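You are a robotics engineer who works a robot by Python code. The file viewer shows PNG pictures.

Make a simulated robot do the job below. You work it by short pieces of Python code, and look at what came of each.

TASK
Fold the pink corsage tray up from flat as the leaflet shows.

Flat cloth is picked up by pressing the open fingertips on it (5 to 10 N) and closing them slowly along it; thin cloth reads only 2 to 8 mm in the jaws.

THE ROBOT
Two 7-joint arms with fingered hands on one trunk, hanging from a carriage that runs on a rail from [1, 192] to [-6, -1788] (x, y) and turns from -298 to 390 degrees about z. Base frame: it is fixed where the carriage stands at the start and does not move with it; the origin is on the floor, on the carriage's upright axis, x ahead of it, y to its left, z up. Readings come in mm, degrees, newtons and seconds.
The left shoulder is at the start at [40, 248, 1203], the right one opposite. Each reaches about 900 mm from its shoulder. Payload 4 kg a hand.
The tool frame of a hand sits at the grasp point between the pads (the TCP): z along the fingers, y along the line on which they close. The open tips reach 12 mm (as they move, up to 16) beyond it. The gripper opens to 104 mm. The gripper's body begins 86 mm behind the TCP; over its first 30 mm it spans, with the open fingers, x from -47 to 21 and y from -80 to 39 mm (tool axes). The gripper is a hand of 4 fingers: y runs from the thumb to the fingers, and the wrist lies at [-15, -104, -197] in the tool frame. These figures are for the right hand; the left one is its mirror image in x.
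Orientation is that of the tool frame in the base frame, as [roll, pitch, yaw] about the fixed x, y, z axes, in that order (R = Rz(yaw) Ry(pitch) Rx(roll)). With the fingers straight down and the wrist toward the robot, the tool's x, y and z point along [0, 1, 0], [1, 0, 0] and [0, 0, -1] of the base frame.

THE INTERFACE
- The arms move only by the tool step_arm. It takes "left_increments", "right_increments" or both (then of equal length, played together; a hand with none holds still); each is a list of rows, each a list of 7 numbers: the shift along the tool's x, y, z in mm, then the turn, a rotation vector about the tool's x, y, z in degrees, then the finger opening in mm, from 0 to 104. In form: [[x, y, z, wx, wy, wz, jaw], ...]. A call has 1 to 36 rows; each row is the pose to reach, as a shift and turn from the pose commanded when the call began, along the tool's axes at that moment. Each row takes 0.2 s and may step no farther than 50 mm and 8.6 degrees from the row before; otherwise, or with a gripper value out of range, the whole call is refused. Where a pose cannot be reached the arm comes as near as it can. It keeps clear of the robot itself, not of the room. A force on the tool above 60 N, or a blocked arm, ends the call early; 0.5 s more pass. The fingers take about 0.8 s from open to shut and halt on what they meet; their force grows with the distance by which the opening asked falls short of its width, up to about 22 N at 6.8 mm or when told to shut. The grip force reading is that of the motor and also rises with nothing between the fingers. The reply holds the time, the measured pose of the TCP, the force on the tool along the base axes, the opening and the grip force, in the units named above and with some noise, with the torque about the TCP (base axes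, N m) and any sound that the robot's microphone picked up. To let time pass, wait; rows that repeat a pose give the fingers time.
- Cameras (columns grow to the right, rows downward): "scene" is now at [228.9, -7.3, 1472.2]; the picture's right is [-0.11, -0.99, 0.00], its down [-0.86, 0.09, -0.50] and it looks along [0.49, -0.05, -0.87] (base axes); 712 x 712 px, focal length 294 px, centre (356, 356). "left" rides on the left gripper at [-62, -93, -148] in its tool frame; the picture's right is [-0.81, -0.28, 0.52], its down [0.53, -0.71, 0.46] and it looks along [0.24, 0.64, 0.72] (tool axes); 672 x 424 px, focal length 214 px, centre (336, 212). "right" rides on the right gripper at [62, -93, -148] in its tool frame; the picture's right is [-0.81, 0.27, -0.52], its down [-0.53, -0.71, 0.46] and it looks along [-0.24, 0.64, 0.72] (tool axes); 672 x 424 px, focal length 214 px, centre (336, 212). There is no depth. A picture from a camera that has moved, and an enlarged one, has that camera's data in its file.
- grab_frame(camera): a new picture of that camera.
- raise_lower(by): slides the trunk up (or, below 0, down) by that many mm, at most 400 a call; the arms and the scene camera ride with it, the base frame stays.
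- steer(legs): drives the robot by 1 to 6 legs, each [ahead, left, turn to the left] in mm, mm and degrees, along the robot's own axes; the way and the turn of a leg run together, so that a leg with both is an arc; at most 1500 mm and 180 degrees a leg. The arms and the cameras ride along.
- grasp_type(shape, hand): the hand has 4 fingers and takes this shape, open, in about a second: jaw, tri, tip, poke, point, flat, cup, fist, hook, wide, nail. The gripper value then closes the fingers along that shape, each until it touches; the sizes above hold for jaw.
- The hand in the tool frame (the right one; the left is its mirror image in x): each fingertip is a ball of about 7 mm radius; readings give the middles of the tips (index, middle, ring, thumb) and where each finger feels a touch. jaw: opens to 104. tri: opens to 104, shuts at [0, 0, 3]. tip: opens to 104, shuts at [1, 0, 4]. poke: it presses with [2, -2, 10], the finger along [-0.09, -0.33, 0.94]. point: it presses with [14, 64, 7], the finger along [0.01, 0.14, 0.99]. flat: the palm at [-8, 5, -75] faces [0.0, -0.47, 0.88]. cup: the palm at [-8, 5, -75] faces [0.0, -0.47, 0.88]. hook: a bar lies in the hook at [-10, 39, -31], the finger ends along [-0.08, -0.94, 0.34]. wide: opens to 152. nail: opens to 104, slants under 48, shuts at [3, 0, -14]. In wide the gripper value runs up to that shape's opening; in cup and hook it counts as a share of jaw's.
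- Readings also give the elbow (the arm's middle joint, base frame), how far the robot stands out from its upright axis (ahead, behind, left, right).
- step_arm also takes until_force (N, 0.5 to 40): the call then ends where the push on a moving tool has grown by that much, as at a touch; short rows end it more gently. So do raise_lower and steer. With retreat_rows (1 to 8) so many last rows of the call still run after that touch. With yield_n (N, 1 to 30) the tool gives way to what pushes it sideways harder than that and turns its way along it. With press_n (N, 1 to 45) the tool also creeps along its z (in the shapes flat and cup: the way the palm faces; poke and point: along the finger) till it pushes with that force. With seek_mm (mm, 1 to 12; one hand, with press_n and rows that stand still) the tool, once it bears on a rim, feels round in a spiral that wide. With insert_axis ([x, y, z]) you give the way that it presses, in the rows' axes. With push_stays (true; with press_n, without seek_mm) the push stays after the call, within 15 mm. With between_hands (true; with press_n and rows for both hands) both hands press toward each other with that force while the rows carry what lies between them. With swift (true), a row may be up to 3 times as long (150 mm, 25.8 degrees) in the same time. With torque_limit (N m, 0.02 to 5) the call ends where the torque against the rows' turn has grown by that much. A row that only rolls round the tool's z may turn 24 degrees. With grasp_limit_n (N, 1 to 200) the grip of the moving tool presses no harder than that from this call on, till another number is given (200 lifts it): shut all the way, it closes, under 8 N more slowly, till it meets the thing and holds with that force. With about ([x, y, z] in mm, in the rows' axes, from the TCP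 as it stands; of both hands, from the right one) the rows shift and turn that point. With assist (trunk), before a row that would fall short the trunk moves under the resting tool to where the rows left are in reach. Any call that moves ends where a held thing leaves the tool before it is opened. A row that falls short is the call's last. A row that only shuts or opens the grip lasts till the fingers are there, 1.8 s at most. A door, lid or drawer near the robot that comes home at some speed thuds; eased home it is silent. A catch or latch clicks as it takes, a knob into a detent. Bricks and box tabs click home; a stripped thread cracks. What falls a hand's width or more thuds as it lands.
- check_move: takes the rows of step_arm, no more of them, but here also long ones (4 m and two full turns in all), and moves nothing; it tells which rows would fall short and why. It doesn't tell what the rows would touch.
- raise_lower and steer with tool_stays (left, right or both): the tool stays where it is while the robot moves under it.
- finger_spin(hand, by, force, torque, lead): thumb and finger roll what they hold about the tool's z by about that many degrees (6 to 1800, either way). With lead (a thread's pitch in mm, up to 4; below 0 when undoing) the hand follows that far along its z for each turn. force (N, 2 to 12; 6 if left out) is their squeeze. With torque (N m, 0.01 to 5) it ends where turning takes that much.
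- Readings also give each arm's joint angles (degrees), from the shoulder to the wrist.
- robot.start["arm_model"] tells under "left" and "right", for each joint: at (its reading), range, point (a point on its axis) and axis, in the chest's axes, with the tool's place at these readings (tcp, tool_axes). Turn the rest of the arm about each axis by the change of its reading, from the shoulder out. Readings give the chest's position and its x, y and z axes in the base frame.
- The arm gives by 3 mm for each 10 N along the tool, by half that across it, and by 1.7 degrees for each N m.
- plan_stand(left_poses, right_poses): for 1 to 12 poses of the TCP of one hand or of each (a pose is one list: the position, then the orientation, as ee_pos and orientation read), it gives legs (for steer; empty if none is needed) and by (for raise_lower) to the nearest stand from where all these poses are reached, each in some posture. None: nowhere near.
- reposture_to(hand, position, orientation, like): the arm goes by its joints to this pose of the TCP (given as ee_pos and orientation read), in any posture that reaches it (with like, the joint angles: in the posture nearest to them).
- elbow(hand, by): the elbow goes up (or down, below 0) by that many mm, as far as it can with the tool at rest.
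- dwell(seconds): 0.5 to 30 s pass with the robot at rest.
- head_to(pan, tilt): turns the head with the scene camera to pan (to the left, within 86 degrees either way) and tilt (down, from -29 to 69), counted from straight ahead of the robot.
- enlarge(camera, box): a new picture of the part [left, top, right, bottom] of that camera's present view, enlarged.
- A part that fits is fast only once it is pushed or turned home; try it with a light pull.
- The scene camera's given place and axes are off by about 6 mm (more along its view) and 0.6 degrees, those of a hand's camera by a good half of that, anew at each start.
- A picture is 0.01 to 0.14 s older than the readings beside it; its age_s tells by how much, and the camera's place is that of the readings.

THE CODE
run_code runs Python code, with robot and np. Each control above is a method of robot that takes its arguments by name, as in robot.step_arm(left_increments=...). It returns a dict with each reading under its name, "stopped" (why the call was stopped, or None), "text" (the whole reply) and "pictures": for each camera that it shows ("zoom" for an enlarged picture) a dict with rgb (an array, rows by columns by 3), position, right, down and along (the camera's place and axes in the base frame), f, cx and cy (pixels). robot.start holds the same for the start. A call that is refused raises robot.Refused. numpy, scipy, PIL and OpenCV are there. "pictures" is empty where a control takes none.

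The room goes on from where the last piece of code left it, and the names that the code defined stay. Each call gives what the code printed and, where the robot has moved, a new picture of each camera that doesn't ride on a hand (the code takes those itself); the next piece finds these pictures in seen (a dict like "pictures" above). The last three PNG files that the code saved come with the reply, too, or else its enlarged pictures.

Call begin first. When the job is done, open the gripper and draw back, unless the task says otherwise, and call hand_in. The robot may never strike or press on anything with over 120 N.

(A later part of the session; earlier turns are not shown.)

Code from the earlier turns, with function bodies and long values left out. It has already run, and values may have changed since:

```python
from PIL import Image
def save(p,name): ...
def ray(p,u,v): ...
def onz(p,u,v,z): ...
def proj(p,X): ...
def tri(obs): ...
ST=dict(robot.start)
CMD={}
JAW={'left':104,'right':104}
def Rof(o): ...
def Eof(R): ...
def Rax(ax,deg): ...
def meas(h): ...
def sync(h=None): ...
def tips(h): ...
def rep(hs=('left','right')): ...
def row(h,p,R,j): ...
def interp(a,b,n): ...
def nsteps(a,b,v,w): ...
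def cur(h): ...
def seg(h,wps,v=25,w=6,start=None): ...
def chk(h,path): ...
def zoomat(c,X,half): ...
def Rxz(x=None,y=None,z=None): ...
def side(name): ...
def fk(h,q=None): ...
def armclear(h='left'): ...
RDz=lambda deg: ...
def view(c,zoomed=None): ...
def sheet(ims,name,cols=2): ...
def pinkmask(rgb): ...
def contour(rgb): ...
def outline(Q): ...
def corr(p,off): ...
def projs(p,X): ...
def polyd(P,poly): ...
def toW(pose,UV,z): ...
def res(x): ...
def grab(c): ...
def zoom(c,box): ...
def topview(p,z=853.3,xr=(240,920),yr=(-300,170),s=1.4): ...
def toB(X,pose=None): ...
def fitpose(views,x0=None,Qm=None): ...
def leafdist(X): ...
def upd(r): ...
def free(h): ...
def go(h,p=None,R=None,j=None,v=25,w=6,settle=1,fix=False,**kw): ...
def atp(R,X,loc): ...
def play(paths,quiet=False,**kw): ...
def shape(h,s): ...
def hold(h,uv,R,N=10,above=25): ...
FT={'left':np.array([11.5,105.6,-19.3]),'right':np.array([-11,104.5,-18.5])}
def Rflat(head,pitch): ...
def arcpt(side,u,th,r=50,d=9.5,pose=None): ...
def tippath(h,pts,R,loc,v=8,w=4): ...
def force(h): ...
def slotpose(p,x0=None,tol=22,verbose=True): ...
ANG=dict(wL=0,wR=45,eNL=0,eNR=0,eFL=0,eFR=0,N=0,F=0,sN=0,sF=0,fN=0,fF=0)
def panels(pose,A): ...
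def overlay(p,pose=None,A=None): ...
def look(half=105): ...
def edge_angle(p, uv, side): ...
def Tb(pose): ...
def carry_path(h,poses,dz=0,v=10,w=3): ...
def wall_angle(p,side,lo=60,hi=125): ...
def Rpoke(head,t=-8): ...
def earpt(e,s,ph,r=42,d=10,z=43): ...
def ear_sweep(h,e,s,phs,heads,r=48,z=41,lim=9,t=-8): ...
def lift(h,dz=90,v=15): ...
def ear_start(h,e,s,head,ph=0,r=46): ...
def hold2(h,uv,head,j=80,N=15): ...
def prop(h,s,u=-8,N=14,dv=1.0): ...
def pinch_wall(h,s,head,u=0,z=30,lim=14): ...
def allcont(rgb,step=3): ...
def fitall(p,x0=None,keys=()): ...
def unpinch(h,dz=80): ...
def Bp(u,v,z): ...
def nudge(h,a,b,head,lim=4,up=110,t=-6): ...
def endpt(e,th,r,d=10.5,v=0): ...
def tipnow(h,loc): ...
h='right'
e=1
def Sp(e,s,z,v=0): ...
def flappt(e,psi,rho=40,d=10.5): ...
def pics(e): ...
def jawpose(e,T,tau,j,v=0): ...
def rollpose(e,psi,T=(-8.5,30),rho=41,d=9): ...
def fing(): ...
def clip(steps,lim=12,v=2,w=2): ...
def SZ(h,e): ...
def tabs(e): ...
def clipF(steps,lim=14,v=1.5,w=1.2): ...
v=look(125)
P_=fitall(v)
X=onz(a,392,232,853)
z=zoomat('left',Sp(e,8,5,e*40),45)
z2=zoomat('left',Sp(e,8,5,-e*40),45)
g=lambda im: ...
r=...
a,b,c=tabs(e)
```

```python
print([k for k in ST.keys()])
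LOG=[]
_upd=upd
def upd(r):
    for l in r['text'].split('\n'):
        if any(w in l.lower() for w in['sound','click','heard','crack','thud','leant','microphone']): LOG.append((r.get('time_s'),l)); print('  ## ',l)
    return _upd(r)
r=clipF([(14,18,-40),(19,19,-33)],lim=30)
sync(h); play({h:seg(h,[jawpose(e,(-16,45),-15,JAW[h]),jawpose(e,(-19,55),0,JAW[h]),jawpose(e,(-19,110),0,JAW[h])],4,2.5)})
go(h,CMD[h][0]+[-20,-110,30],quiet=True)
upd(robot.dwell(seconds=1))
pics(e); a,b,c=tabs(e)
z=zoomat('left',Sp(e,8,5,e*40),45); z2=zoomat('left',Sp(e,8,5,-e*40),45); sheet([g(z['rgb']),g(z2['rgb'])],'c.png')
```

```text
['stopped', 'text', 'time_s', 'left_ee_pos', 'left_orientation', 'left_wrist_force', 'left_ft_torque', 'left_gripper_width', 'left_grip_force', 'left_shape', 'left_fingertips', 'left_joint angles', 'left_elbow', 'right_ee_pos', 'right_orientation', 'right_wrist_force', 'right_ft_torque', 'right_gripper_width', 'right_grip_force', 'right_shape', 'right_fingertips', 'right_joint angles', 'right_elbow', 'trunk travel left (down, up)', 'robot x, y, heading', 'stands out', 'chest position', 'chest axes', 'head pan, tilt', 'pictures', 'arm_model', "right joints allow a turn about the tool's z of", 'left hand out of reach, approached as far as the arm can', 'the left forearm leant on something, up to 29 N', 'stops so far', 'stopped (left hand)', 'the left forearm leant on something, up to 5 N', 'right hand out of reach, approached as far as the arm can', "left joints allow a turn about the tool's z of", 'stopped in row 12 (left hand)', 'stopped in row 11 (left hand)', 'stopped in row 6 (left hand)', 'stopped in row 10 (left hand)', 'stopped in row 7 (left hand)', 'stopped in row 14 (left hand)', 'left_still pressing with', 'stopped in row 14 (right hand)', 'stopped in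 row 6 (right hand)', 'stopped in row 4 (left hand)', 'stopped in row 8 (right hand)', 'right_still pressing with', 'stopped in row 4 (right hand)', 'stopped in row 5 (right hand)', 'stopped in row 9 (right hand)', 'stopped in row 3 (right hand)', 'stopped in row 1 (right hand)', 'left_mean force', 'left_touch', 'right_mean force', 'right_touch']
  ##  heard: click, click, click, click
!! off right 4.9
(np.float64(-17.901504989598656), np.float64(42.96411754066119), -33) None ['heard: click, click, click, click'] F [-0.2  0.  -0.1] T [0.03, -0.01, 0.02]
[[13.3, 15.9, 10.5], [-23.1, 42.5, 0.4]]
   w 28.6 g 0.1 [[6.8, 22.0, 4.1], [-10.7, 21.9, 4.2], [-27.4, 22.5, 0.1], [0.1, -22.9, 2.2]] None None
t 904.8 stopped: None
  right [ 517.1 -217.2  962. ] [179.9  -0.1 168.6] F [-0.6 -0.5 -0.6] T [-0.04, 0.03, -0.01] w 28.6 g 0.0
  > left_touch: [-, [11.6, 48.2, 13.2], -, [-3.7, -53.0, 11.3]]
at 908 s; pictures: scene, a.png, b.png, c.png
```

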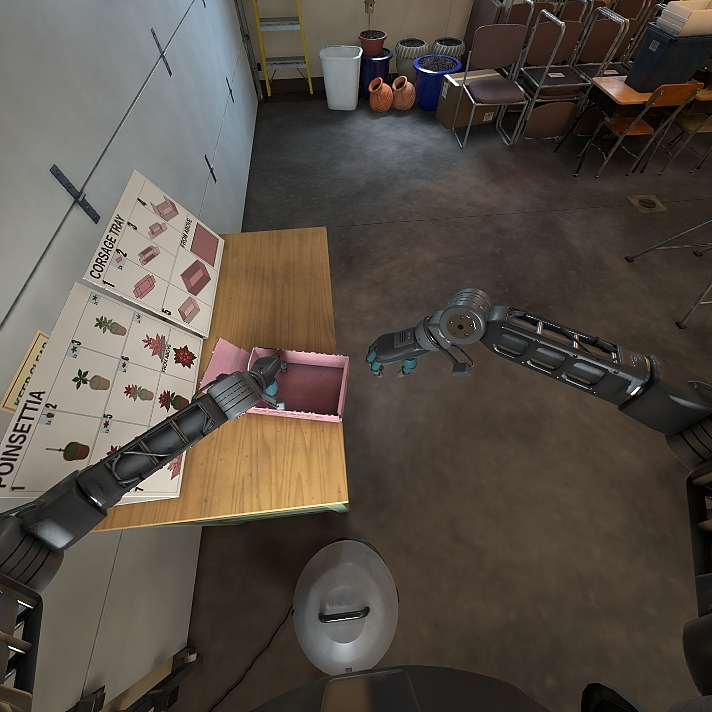

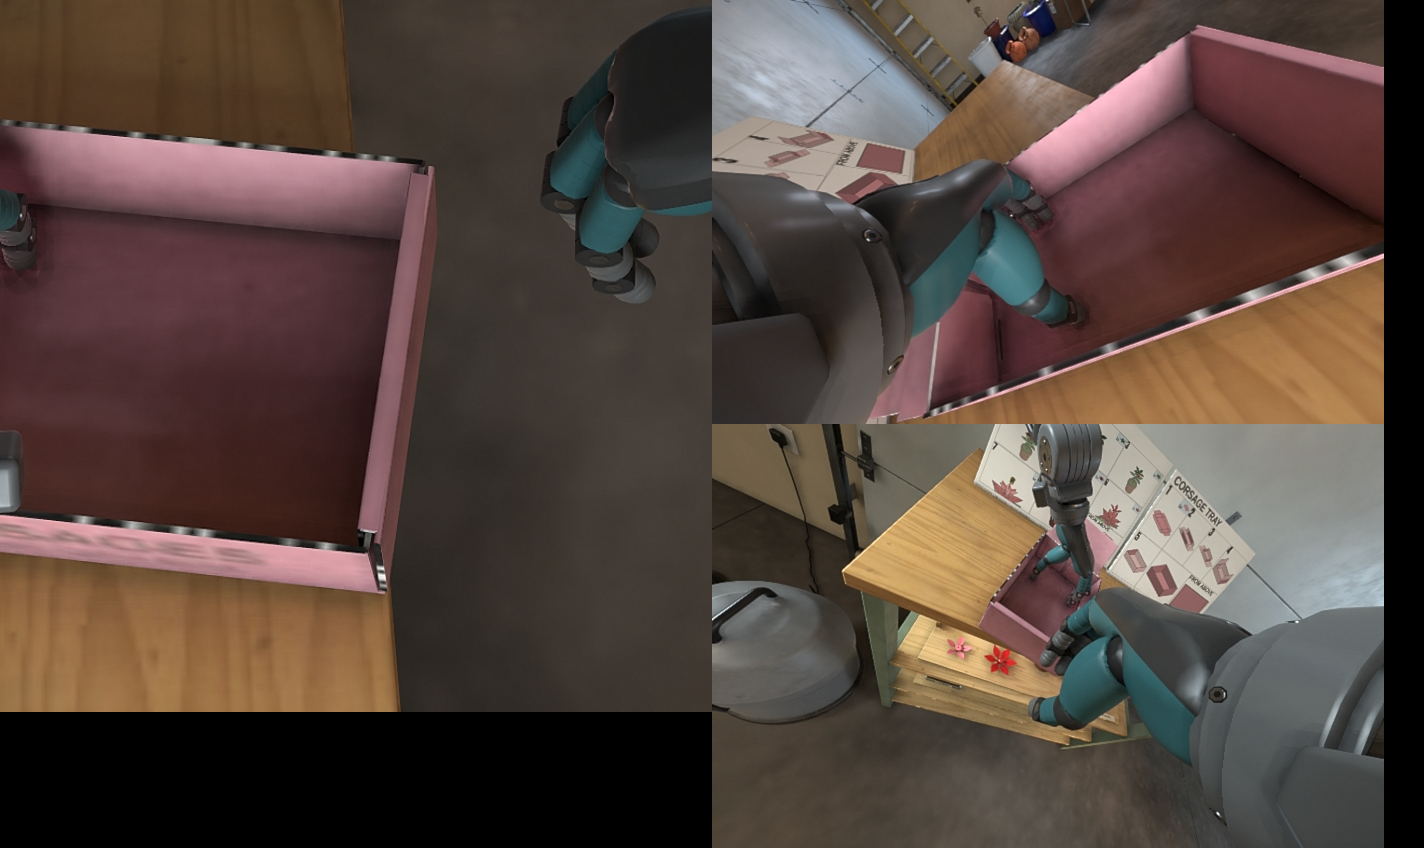

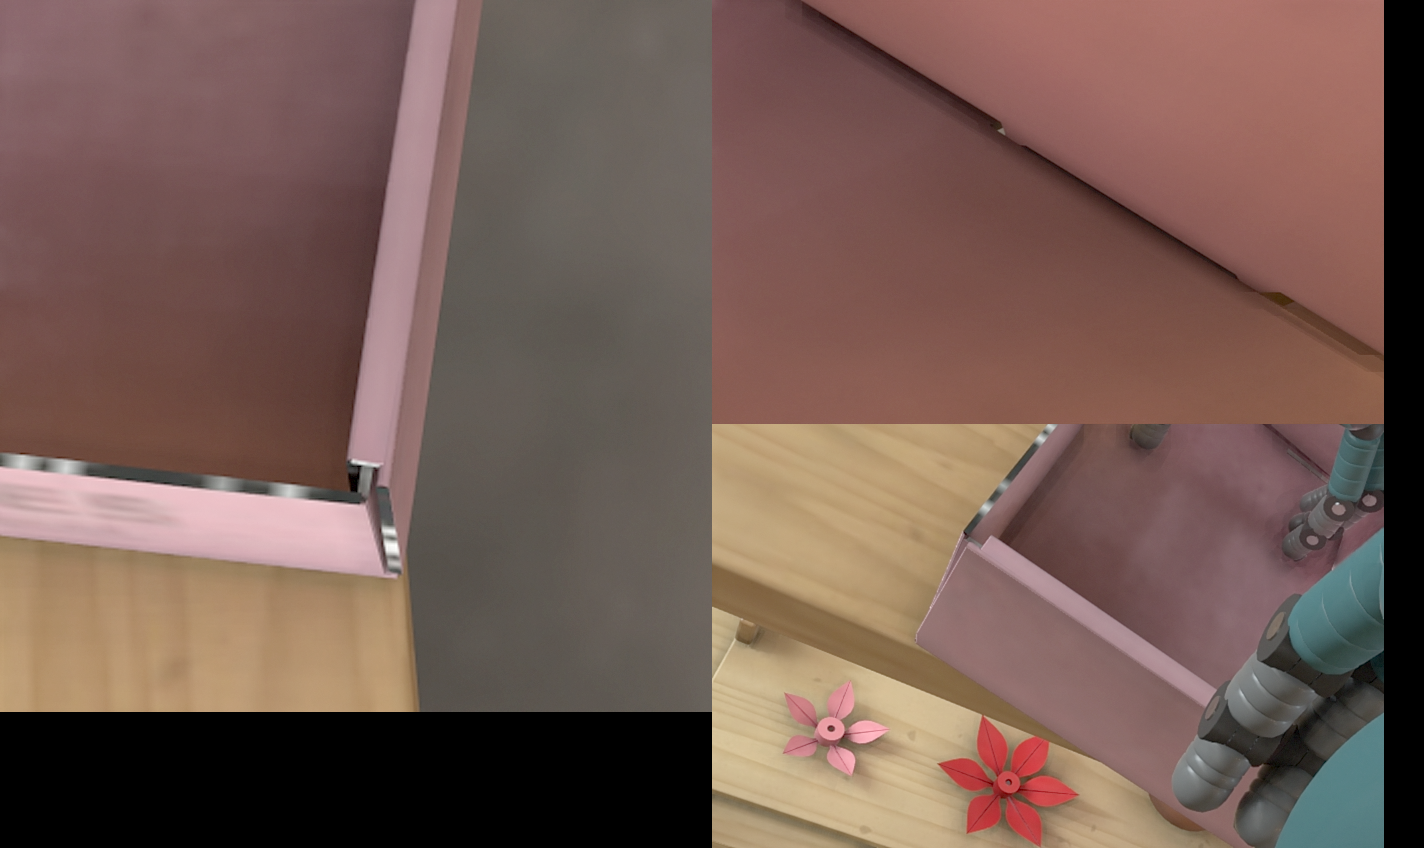

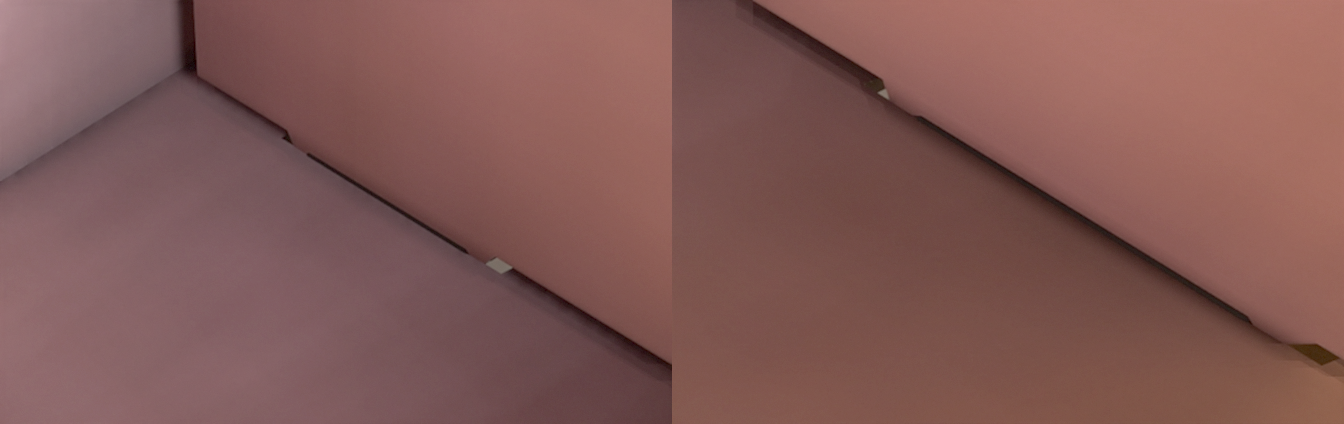

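```python
go('right',[450,-540,1040],RDz(60),45,quiet=True)
lift('left',110)
ANG.update(F=90,sF=90,fF=90,wL=89,wR=89)
v=look(125); POSE=fitall(v,[541,-103,-103],keys=('N',)); Image.fromarray(overlay(v)).save('b.png')
if pinch_wall('left',-1,90,z=30):
    a0=POSE[2]
    path=carry_path('left',[(545,-105,a0-15),(555,-100,a0-88)],dz=1)
    play({'left':path+[path[-1]]},until_force=8); armclear()
    POSE=np.array([555,-100,a0-88]); unpinch('left')
    go('left',[450,70,1100],RDz(-35),quiet=True)
    v=look(125); POSE=fitall(v); Image.fromarray(overlay(v)).save('a.png')
```

```text
!! off left 13.1
fit [ 544.1  -98.  -102.    64.2] inl 0.54
   left elbow [ 198.  266. 1148.] wrist [ 364.  -45. 1152.] leaflet dist 126.0 q [43.3, 52.4, -65.9, 125.5, 28.8, -72.2, 58.5]
t 920.4 stopped: None
  left [465.3 -81.6 879.1] [-179.9   -0.2   77.9] F [-0.2 -0.5  1.2] T [0.0, -0.06, -0.05] w 2.3 g 13.5
  > left_touch: [[-6.9, 0.2, 4.3], [11.7, -0.3, 3.4], [26.9, -0.7, 0.8], [-0.1, -3.1, 2.4]]
t 926.9 stopped: None
  left [567.9 -21.7 881. ] [-180.     0.1   -9.9] F [-0.1  0.5  0.3] T [-0.02, -0.04, 0.01] w 0.6 g 13.7
  > left_touch: [[-5.0, 1.0, 3.1], [9.6, -1.3, 2.6], [26.9, -3.3, 1.0], [1.4, -3.3, 1.8]]
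   left elbow [ 280.  200. 1166.] wrist [ 600.   80. 1078.] leaflet dist 132.0 q [59.5, 37.4, -73.4, 64.0, 107.5, -70.6, -85.5]
fit [ 563.   -93.3 -185.3] inl 0.53
at 933 s; pictures: scene, b.png, a.png
```

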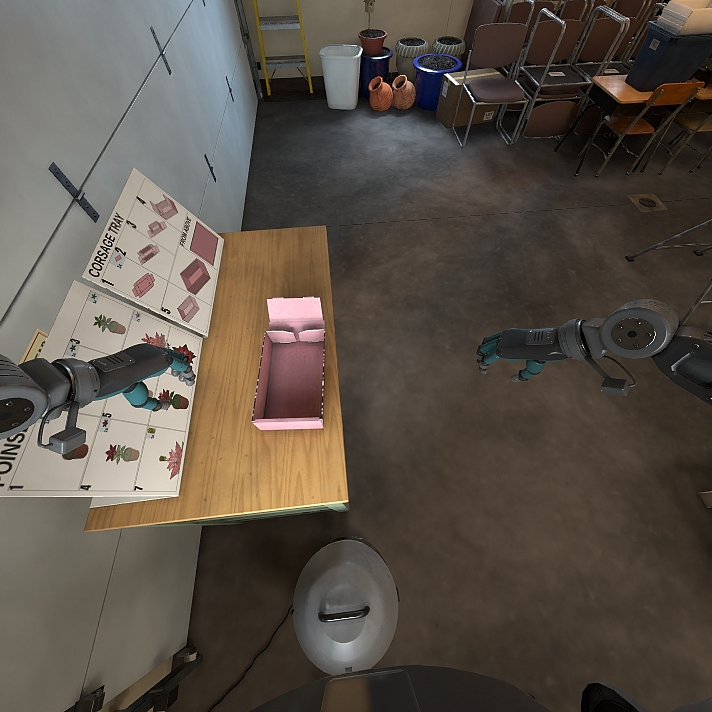

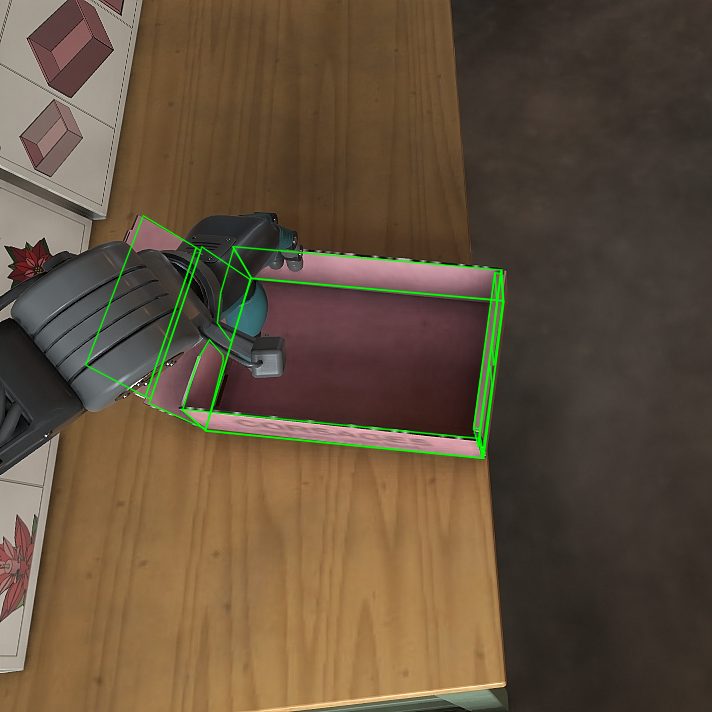

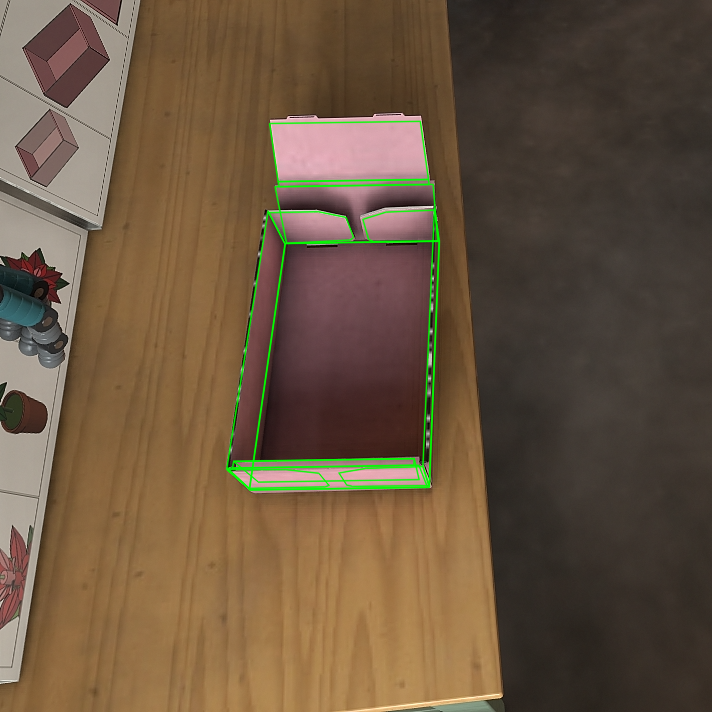

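```python
POSE[2]+=360
go('right',[540,-330,1020],RDz(85),quiet=True)
if pinch_wall('right',1,-90,z=30):
    path=carry_path('right',[(548,-88,81)],dz=1)
    play({'right':path+[path[-1]]},until_force=8)
    POSE=np.array([548,-88,80.]); unpinch('right',90); go('right',[450,-450,1060],RDz(50),quiet=True)
    v=look(125); POSE=fitall(v); POSE=fitall(v,keys=('N',)); Image.fromarray(overlay(v)).save('a.png')
```

```text
t 943.9 stopped: None
  right [ 555.7 -173.1  880. ] [-179.6   -0.1  175.2] F [-0.5  0.6 -0.4] T [0.02, 0.0, 0.01] w 4.7 g 14.0
  > right_touch: [[5.5, -1.7, 3.8], [-11.0, -2.0, 3.2], [-27.8, -2.2, 1.0], [1.0, -5.1, 1.8]]
t 950.7 stopped: None
  right [467.6 -74.8 881.2] [179.9   0.1  81.1] F [-0.4  0.8  0. ] T [-0.03, 0.0, 0.02] w 0.8 g 13.6
  > right_touch: [[5.3, -1.3, 2.7], [-11.3, -1.9, 3.1], [-27.8, -2.8, 1.0], [-0.7, -5.2, 1.9]]
fit [540.3 -97.6  79.1] inl 0.57
fit [542.1 -89.6  78.9  59.8] inl 0.65
at 958 s; pictures: scene, a.png
```

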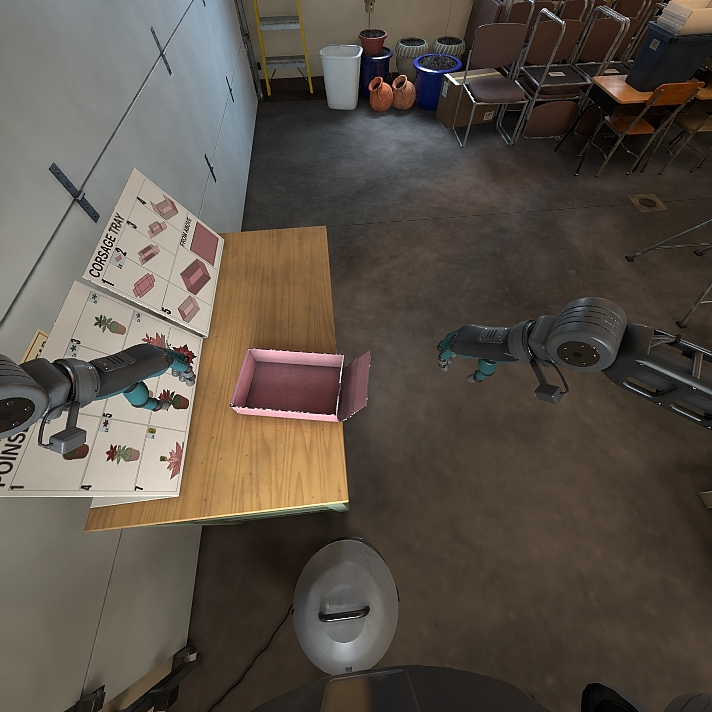

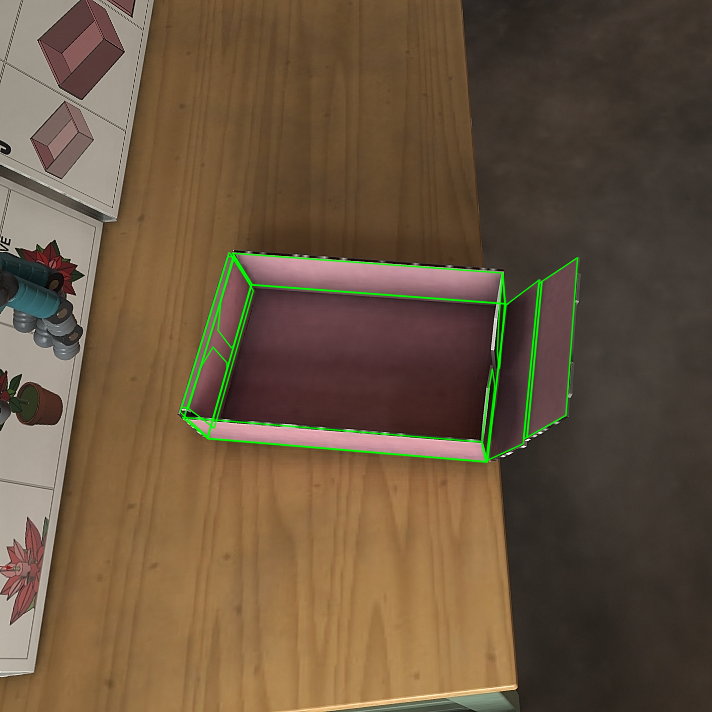

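```python
hold2('left',[45,4],-90,j=80,N=20); armclear()
e=-1; h='right'
v=look(125); POSE=fitall(v,keys=('N',)); HD=POSE[2]
L=grab('left'); sheet([L['rgb'],overlay(L)],'b.png'); sheet([overlay(v),overlay(zoomat('scene',Bp(e*110,0,40),52))],'a.png')
```

```text
t 968.1 stopped: None
  left [550.6 -44.3 864.7] [179.    0.3  79. ] F [-6.2  0.3 21.2] T [0.09, 0.29, 0.06] w 79.9 g 0.0
  > left_touch: [-, [9.9, 46.1, 12.2], -, [-3.7, -55.4, 9.4]]
held at
 [[ 39.5 -46.6  11.9]
 [ 57.5 -45.3  11.4]
 [ 74.4 -47.   14.2]
 [ 45.9  50.3  11. ]]
   left elbow [ 227.  249. 1156.] wrist [ 447.   -9. 1059.] leaflet dist 114.0 q [50.9, 48.4, -79.6, 101.4, 28.6, -51.4, 58.1]
fit [541.3 -97.4  78.8  63.8] inl 0.81
at 968 s; pictures: scene, b.png, a.png
```

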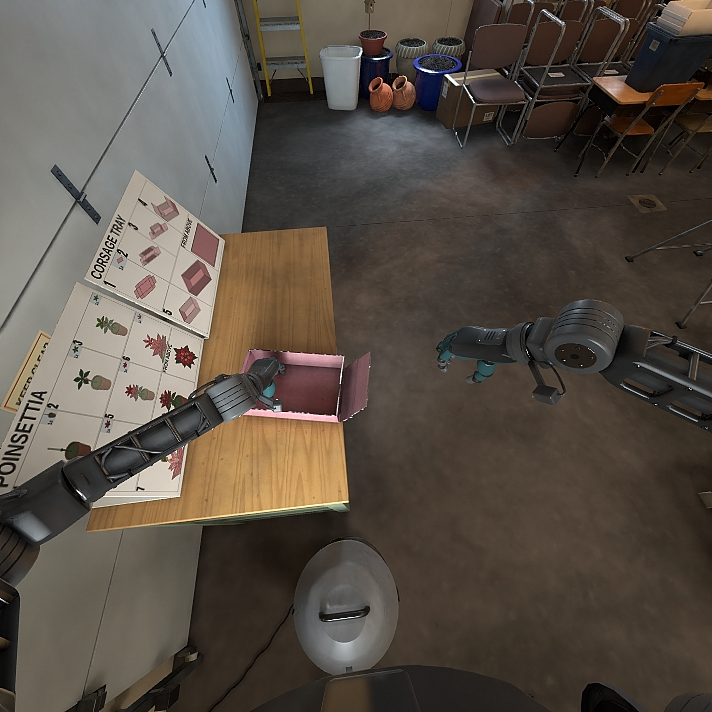

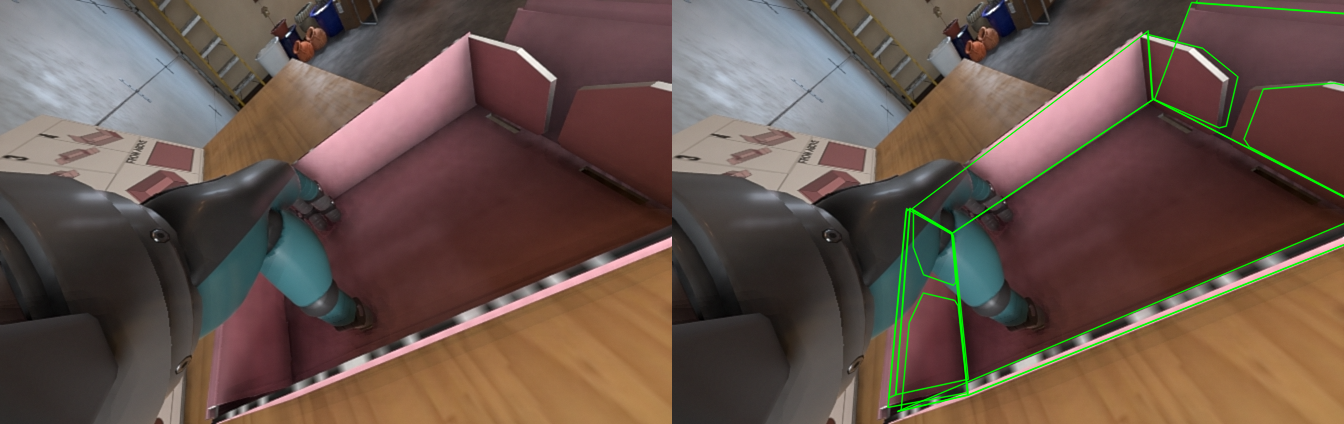

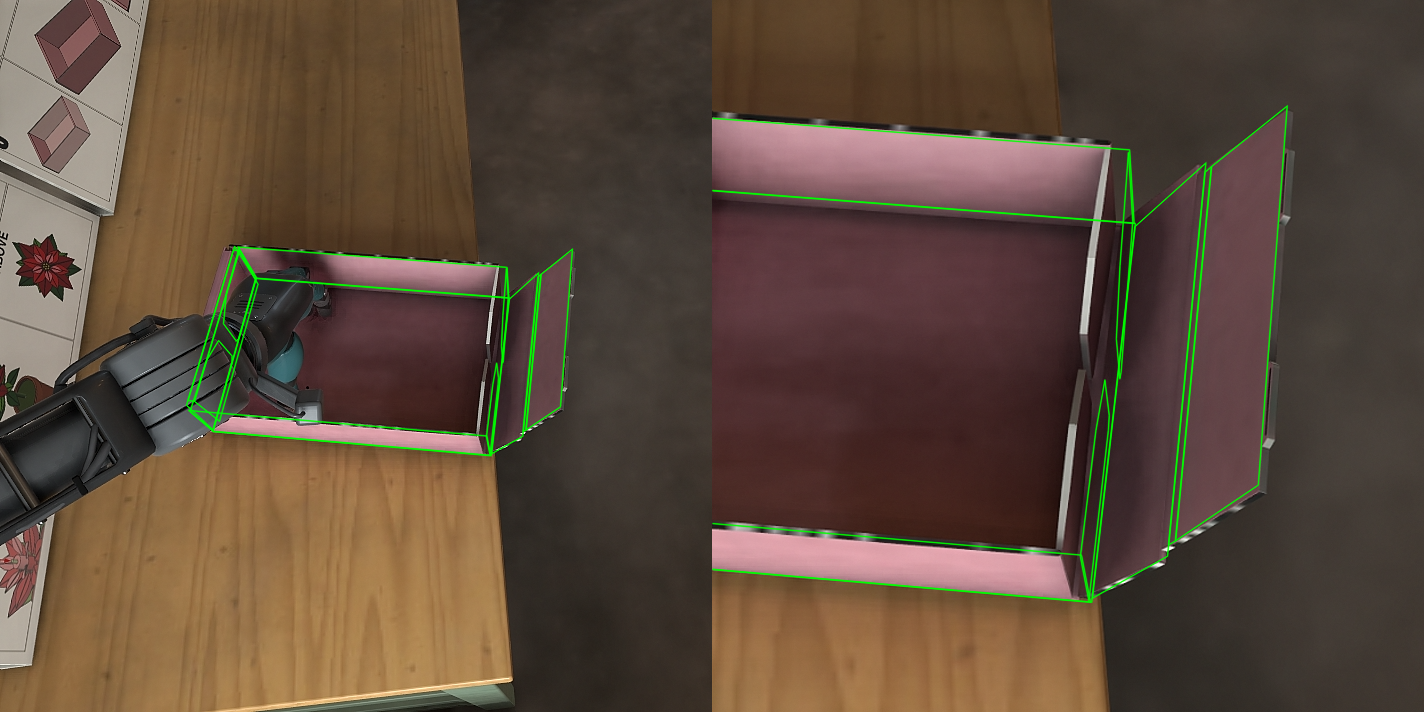

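```python
POSE=np.array([542.6,-90.6,78.8]); HD=POSE[2]; ANG['N']=60
Image.fromarray(overlay(zoomat('scene',Bp(e*110,0,40),52))).save('b.png')
shape(h,'flat'); Rr=Rflat(HD-8,12)
R1=Rflat(HD-8,20); R2=Rflat(HD-8,32); R3=Rflat(HD-8,42); R4=Rflat(HD-6,50)
go(h,atp(Rr,Sp(e,-150,100),FT[h]),Rr,quiet=True)
go(h,atp(Rr,endpt(e,48,108,16),FT[h]),Rr,v=12,until_force=4,quiet=True); F0=force(h); sync(h)
r=play({h:tippath(h,[endpt(e,62,108),endpt(e,76,108),flappt(e,0),flappt(e,22),flappt(e,45)],[Rr,R1,R1,R1,R1],FT[h],v=6,w=3)},until_force=8); print(force(h)-F0,toB(tips(h))[1])
if not r['stopped']:
    r=play({h:tippath(h,[flappt(e,60),flappt(e,75),flappt(e,90)],[R2,R2,R3],FT[h],v=4,w=2.5)},until_force=8); print(force(h)-F0,toB(tips(h))[1])
if not r['stopped']:
    r=play({h:tippath(h,[flappt(e,103,42),flappt(e,116,43),flappt(e,130,43)],[R3,R4,R4],FT[h],v=3,w=2.5)},until_force=8); print(force(h)-F0,toB(tips(h))[1])
pics(e)
```

```text
t 981.4 stopped: None
  right [ 479.3 -285.7  923.2] [172.   -0.2 160.8] F [-0.6 -2.7 -0.1] T [0.15, -0.05, -0.02] w 0.0 g 0.1
  > left_touch: [-, [10.8, 44.8, 11.6], -, [-2.8, -52.6, 10.8]]
  > right_touch: [-, [-6.2, 114.8, -21.1], -, -]
[-0.7 -2.1  0.9] [-103.2   -0.3  108.8]
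t 985.1 stopped: None
  right [ 482.7 -270.2  939.9] [-166.2    0.   160.6] F [ 0.7 -0.1  2.3] T [0.26, -0.1, 0.01] w 0.0 g 0.1
  > left_touch: [-, [10.2, 44.6, 10.5], -, [-3.6, -51.7, 11.0]]
  > right_touch: [-, [-10.3, 107.4, -14.8], -, -]
[0.1 0.1 2.2] [-82.2  -1.9  81.5]
t 989.0 stopped: None
  right [ 485.  -268.6  923. ] [-158.3    0.1  162.8] F [0.6 0.5 1.5] T [0.19, -0.1, -0.01] w 0.0 g 0.0
  > left_touch: [-, [11.4, 44.6, 10.0], -, [-3.1, -53.0, 10.9]]
  > right_touch: [-, [-11.0, 105.6, -14.2], -, -]
[1.  0.9 1.5] [-81.7  -0.3  52.1]
at 990 s; pictures: scene, b.png, a.png
```

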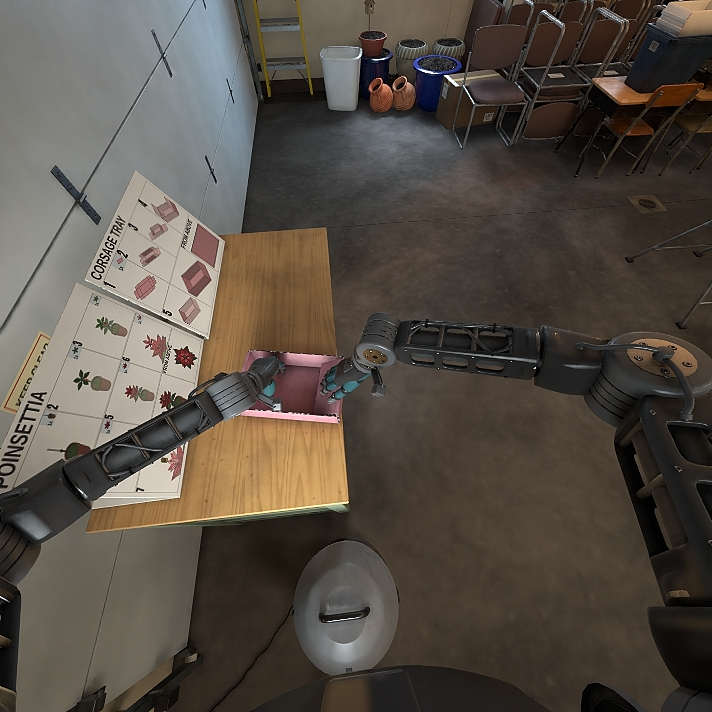

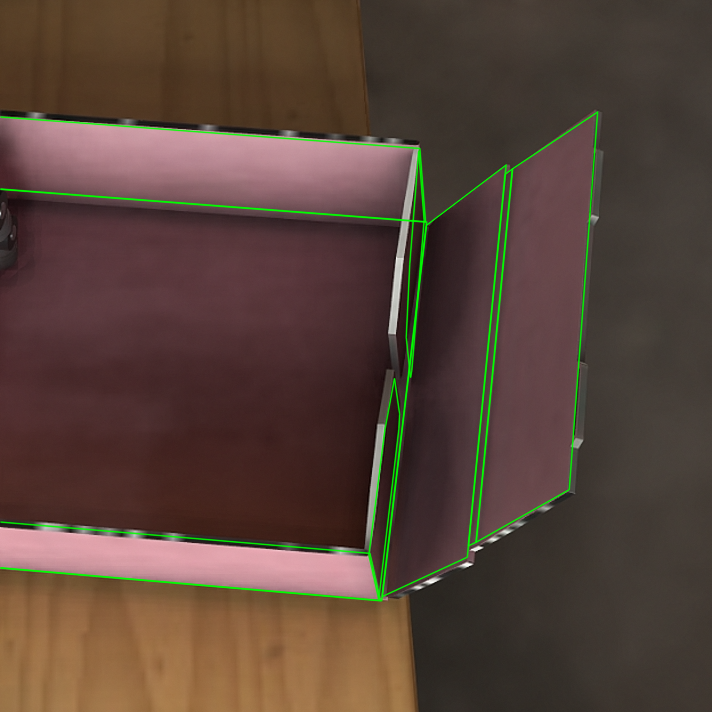

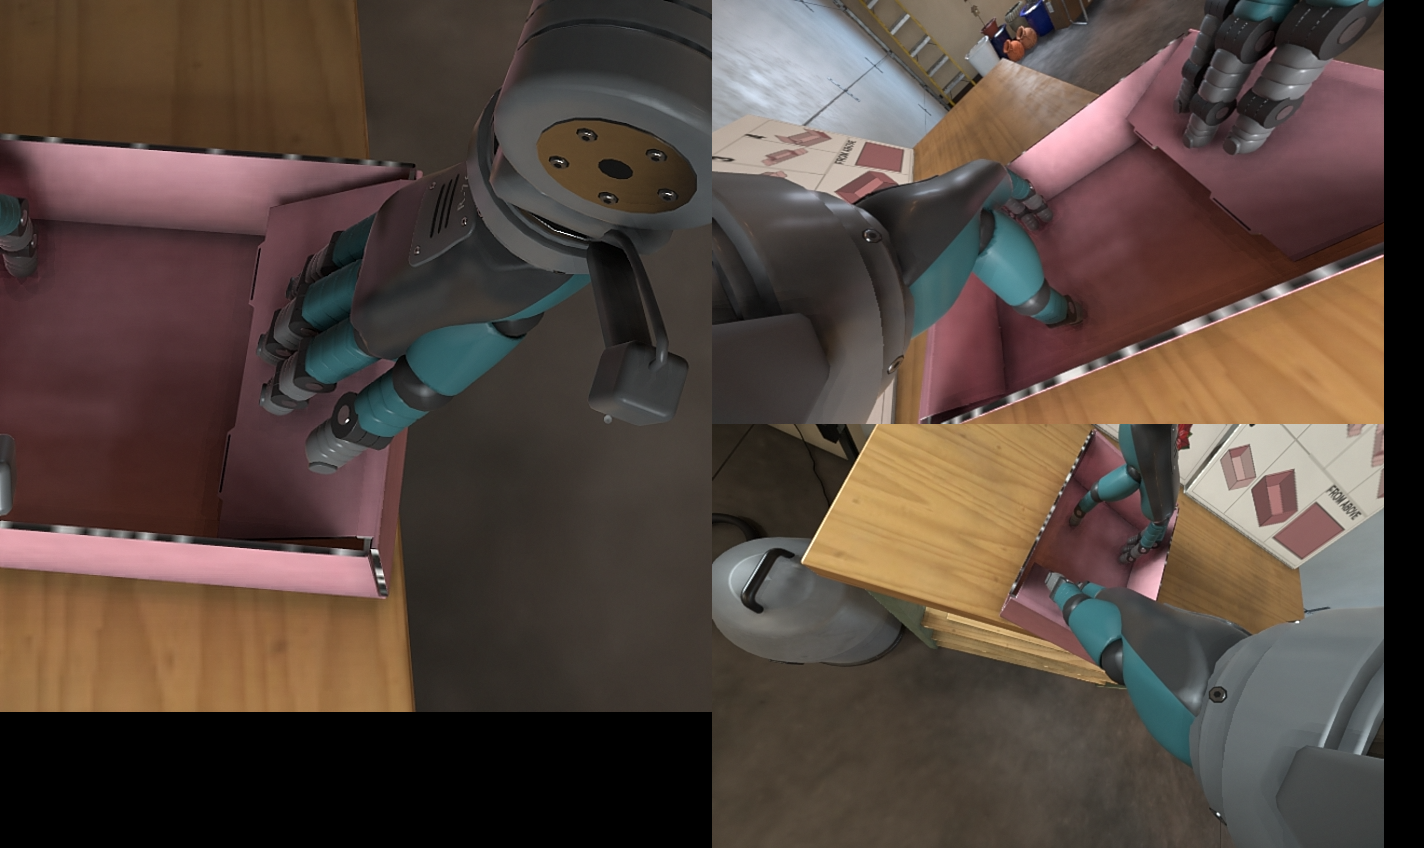

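```python
play({h:tippath(h,[flappt(e,105,42),Sp(e,38,90),Sp(e,25,115),Sp(e,0,150),Sp(e,-80,170)],[R4,R3,R3,R3,R3],FT[h],v=7,w=3)},quiet=True)
go(h,atp(R3,Sp(e,-130,170),FT[h]),R3,quiet=True)
shape(h,'jaw'); go(h,j=30,quiet=True,settle=2)
ANG.update(N=68,sN=41,fN=41); Image.fromarray(overlay(zoomat('scene',Bp(e*120,0,50),60))).save('b.png')
sync(h); r=play({h:seg(h,[jawpose(e,(-130,60),56,30),jawpose(e,(-60,54),56,30)],12,5)},until_force=4); F0=force(h); print(SZ(h,e))
if not r['stopped']:
    sync(h); r=clip([(-30,51,56),(-9,52,45)],lim=9,v=2.5,w=1.5)
if not r['stopped']: r=clip([(-9,48,35),(-9,43,25)])
if not r['stopped']: r=clip([(-9,38,12),(-9,30,0)])
pics(e)
```

```text
t 1008.8 stopped: None
  right [ 509.2 -265.3  924.1] [123.9   0.5 169.2] F [ 0.1  0.6 -0.1] T [-0.03, 0.03, 0.03] w 29.5 g 0.0
  > left_touch: [-, [11.2, 45.4, 11.1], -, [-2.9, -53.5, 9.9]]
[[-36.7  89.5   5.1]
 [-36.1  89.3 -11.6]
 [-38.5  92.4 -28.6]
 [-61.6  52.7  -0.8]]
(-9, 52, 45) None [] F [-0.8 -2.5 -0.5] T [-0.08, 0.02, 0.03]
[[22.6, 82.8, -11.8], [-11.2, 50.5, -0.5]]
   w 29.1 g 0.0 [[5.7, 21.5, 3.9], [-10.3, 23.0, 4.2], [-28.0, 22.5, 0.6], [0.7, -23.8, 3.1]] [None, None, None, [0.3, -19.0, 8.9]] None
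!! off right 4.3
(-9, 43, 25) None [] F [-0.5 -2.8  3.5] T [0.03, -0.01, 0.01]
[[31.3, 63.7, -13.2], [-11.3, 45.4, -2.1]]
   w 29.0 g 0.0 [[5.7, 21.5, 3.9], [-11.2, 22.7, 4.7], [-28.0, 22.5, 0.6], [-0.5, -23.8, 3.1]] [None, [-14.0, 21.0, 11.6], None, [0.3, -17.5, 6.3]] None
!! off right 4.9
(-9, 30, 0) None [] F [-0.1 -2.   4.1] T [-0.02, -0.05, 0.05]
[[36.0, 33.5, -12.3], [-11.1, 34.2, -2.1]]
   w 31.5 g 3.2 [[6.1, 22.4, 3.8], [-10.4, 22.7, 3.4], [-27.3, 18.4, 0.2], [-0.3, -24.4, 2.6]] [None, None, [-28.8, 13.6, 5.4], [-0.5, -18.2, 2.5]] None
at 1023 s; pictures: scene, b.png, a.png
```

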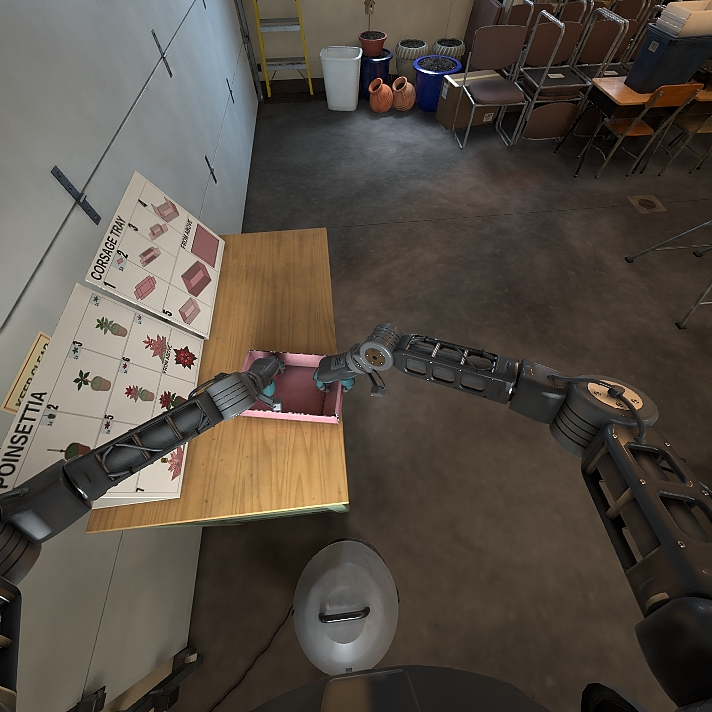

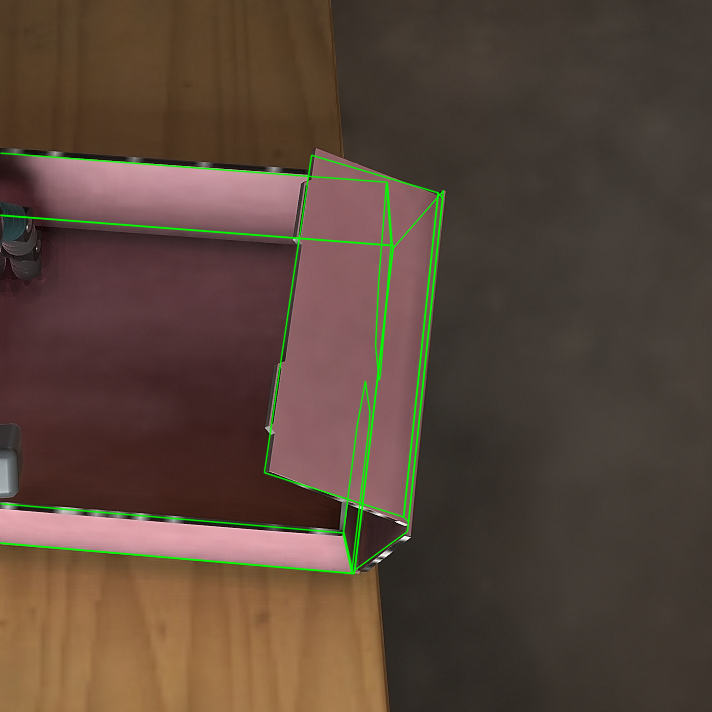

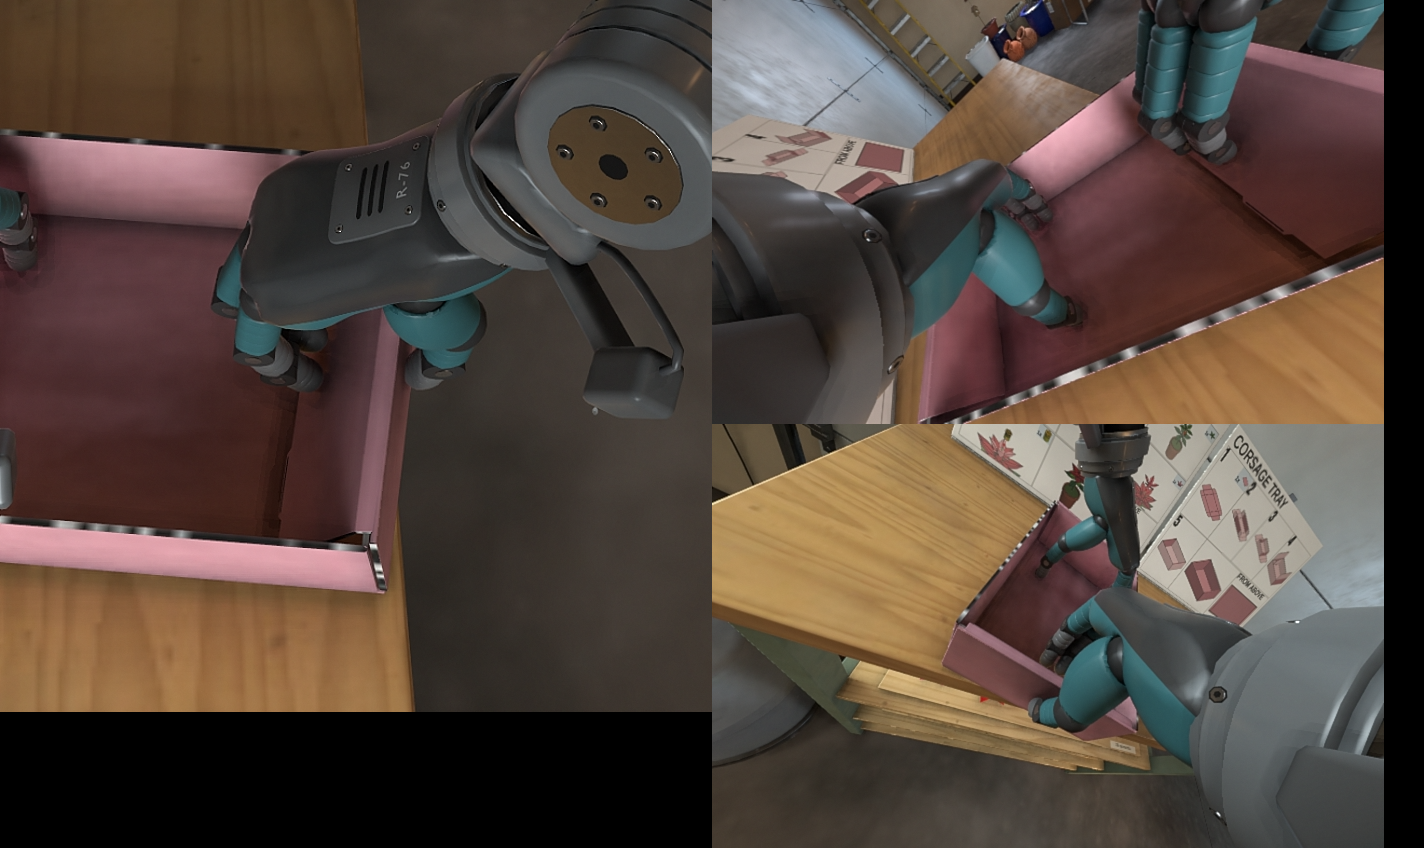

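```python
for st in [[(32,20,-11),(26,13,-20)],[(21,14.5,-25)],[(16,16,-30)],[(12,18,-34)]]:
    r=clipF(st,lim=14)
    if r['stopped']: break
a,b,c=tabs(e); print(ST['left_wrist_force'])
```

```text
!! off right 6.2
(np.float64(-15.346475314579969), np.float64(28.048886306329422), -20) None [] F [0.6 4.2 4.9] T [0.25, -0.14, 0.14]
[[30.5, 17.1, -10.5], [-11.7, 31.7, 1.0]]
   w 30.3 g 1.1 [[6.1, 20.8, 4.1], [-10.4, 22.7, 3.4], [-27.8, 18.6, -0.1], [0.9, -22.0, 3.4]] [[5.6, 17.4, 6.8], [-13.7, 19.8, 10.9], [-30.2, 17.1, 7.1], [1.3, -25.8, -30.0]] None
!! off right 7.5
(np.float64(-18.8775426296126), np.float64(33.09520351659077), -25) None [] F [-0.   5.6  4.6] T [0.34, -0.15, 0.17]
[[28.3, 16.6, -11.9], [-13.5, 34.7, 0.9]]
   w 31.8 g 3.2 [[6.2, 22.9, 4.1], [-11.8, 23.6, 3.1], [-27.7, 19.7, 1.0], [0.9, -22.0, 3.4]] [[6.4, 18.1, 8.2], [-14.5, 23.3, 12.0], [-31.0, 18.7, 8.5], [0.4, -25.8, -27.3]] None
!! off right 5.8
(np.float64(-22.105117766515306), np.float64(38.0), -30) None [] F [-0.1  5.8  2.8] T [0.46, -0.08, 0.14]
[[23.0, 15.4, -9.7], [-16.5, 38.3, 0.9]]
   w 30.5 g 3.1 [[6.2, 22.9, 4.1], [-10.6, 25.0, 4.5], [-26.9, 21.3, 0.5], [-0.1, -20.6, 3.5]] [[5.9, 19.0, 8.0], [-13.0, 24.6, 13.6], [-30.3, 19.3, 7.0], [0.2, -23.7, -23.5]] None
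!! off right 4.2
(np.float64(-24.477653192421833), np.float64(42.60448775271286), -34) None [] F [ 0.3  7.2 -0.3] T [0.31, -0.02, 0.12]
[[17.0, 15.5, -11.7], [-19.2, 42.6, 0.8]]
   w 31.3 g 3.2 [[6.2, 22.9, 4.1], [-11.4, 25.1, 5.1], [-28.0, 21.0, -0.2], [1.1, -20.0, 2.1]] [[5.7, 20.0, 7.6], [-14.4, 24.5, 13.3], [-31.2, 18.7, 7.0], [0.0, -23.0, -21.4]] None
[1.8, -2.6, 19.5]
at 1035 s; pictures: scene, b.png
```

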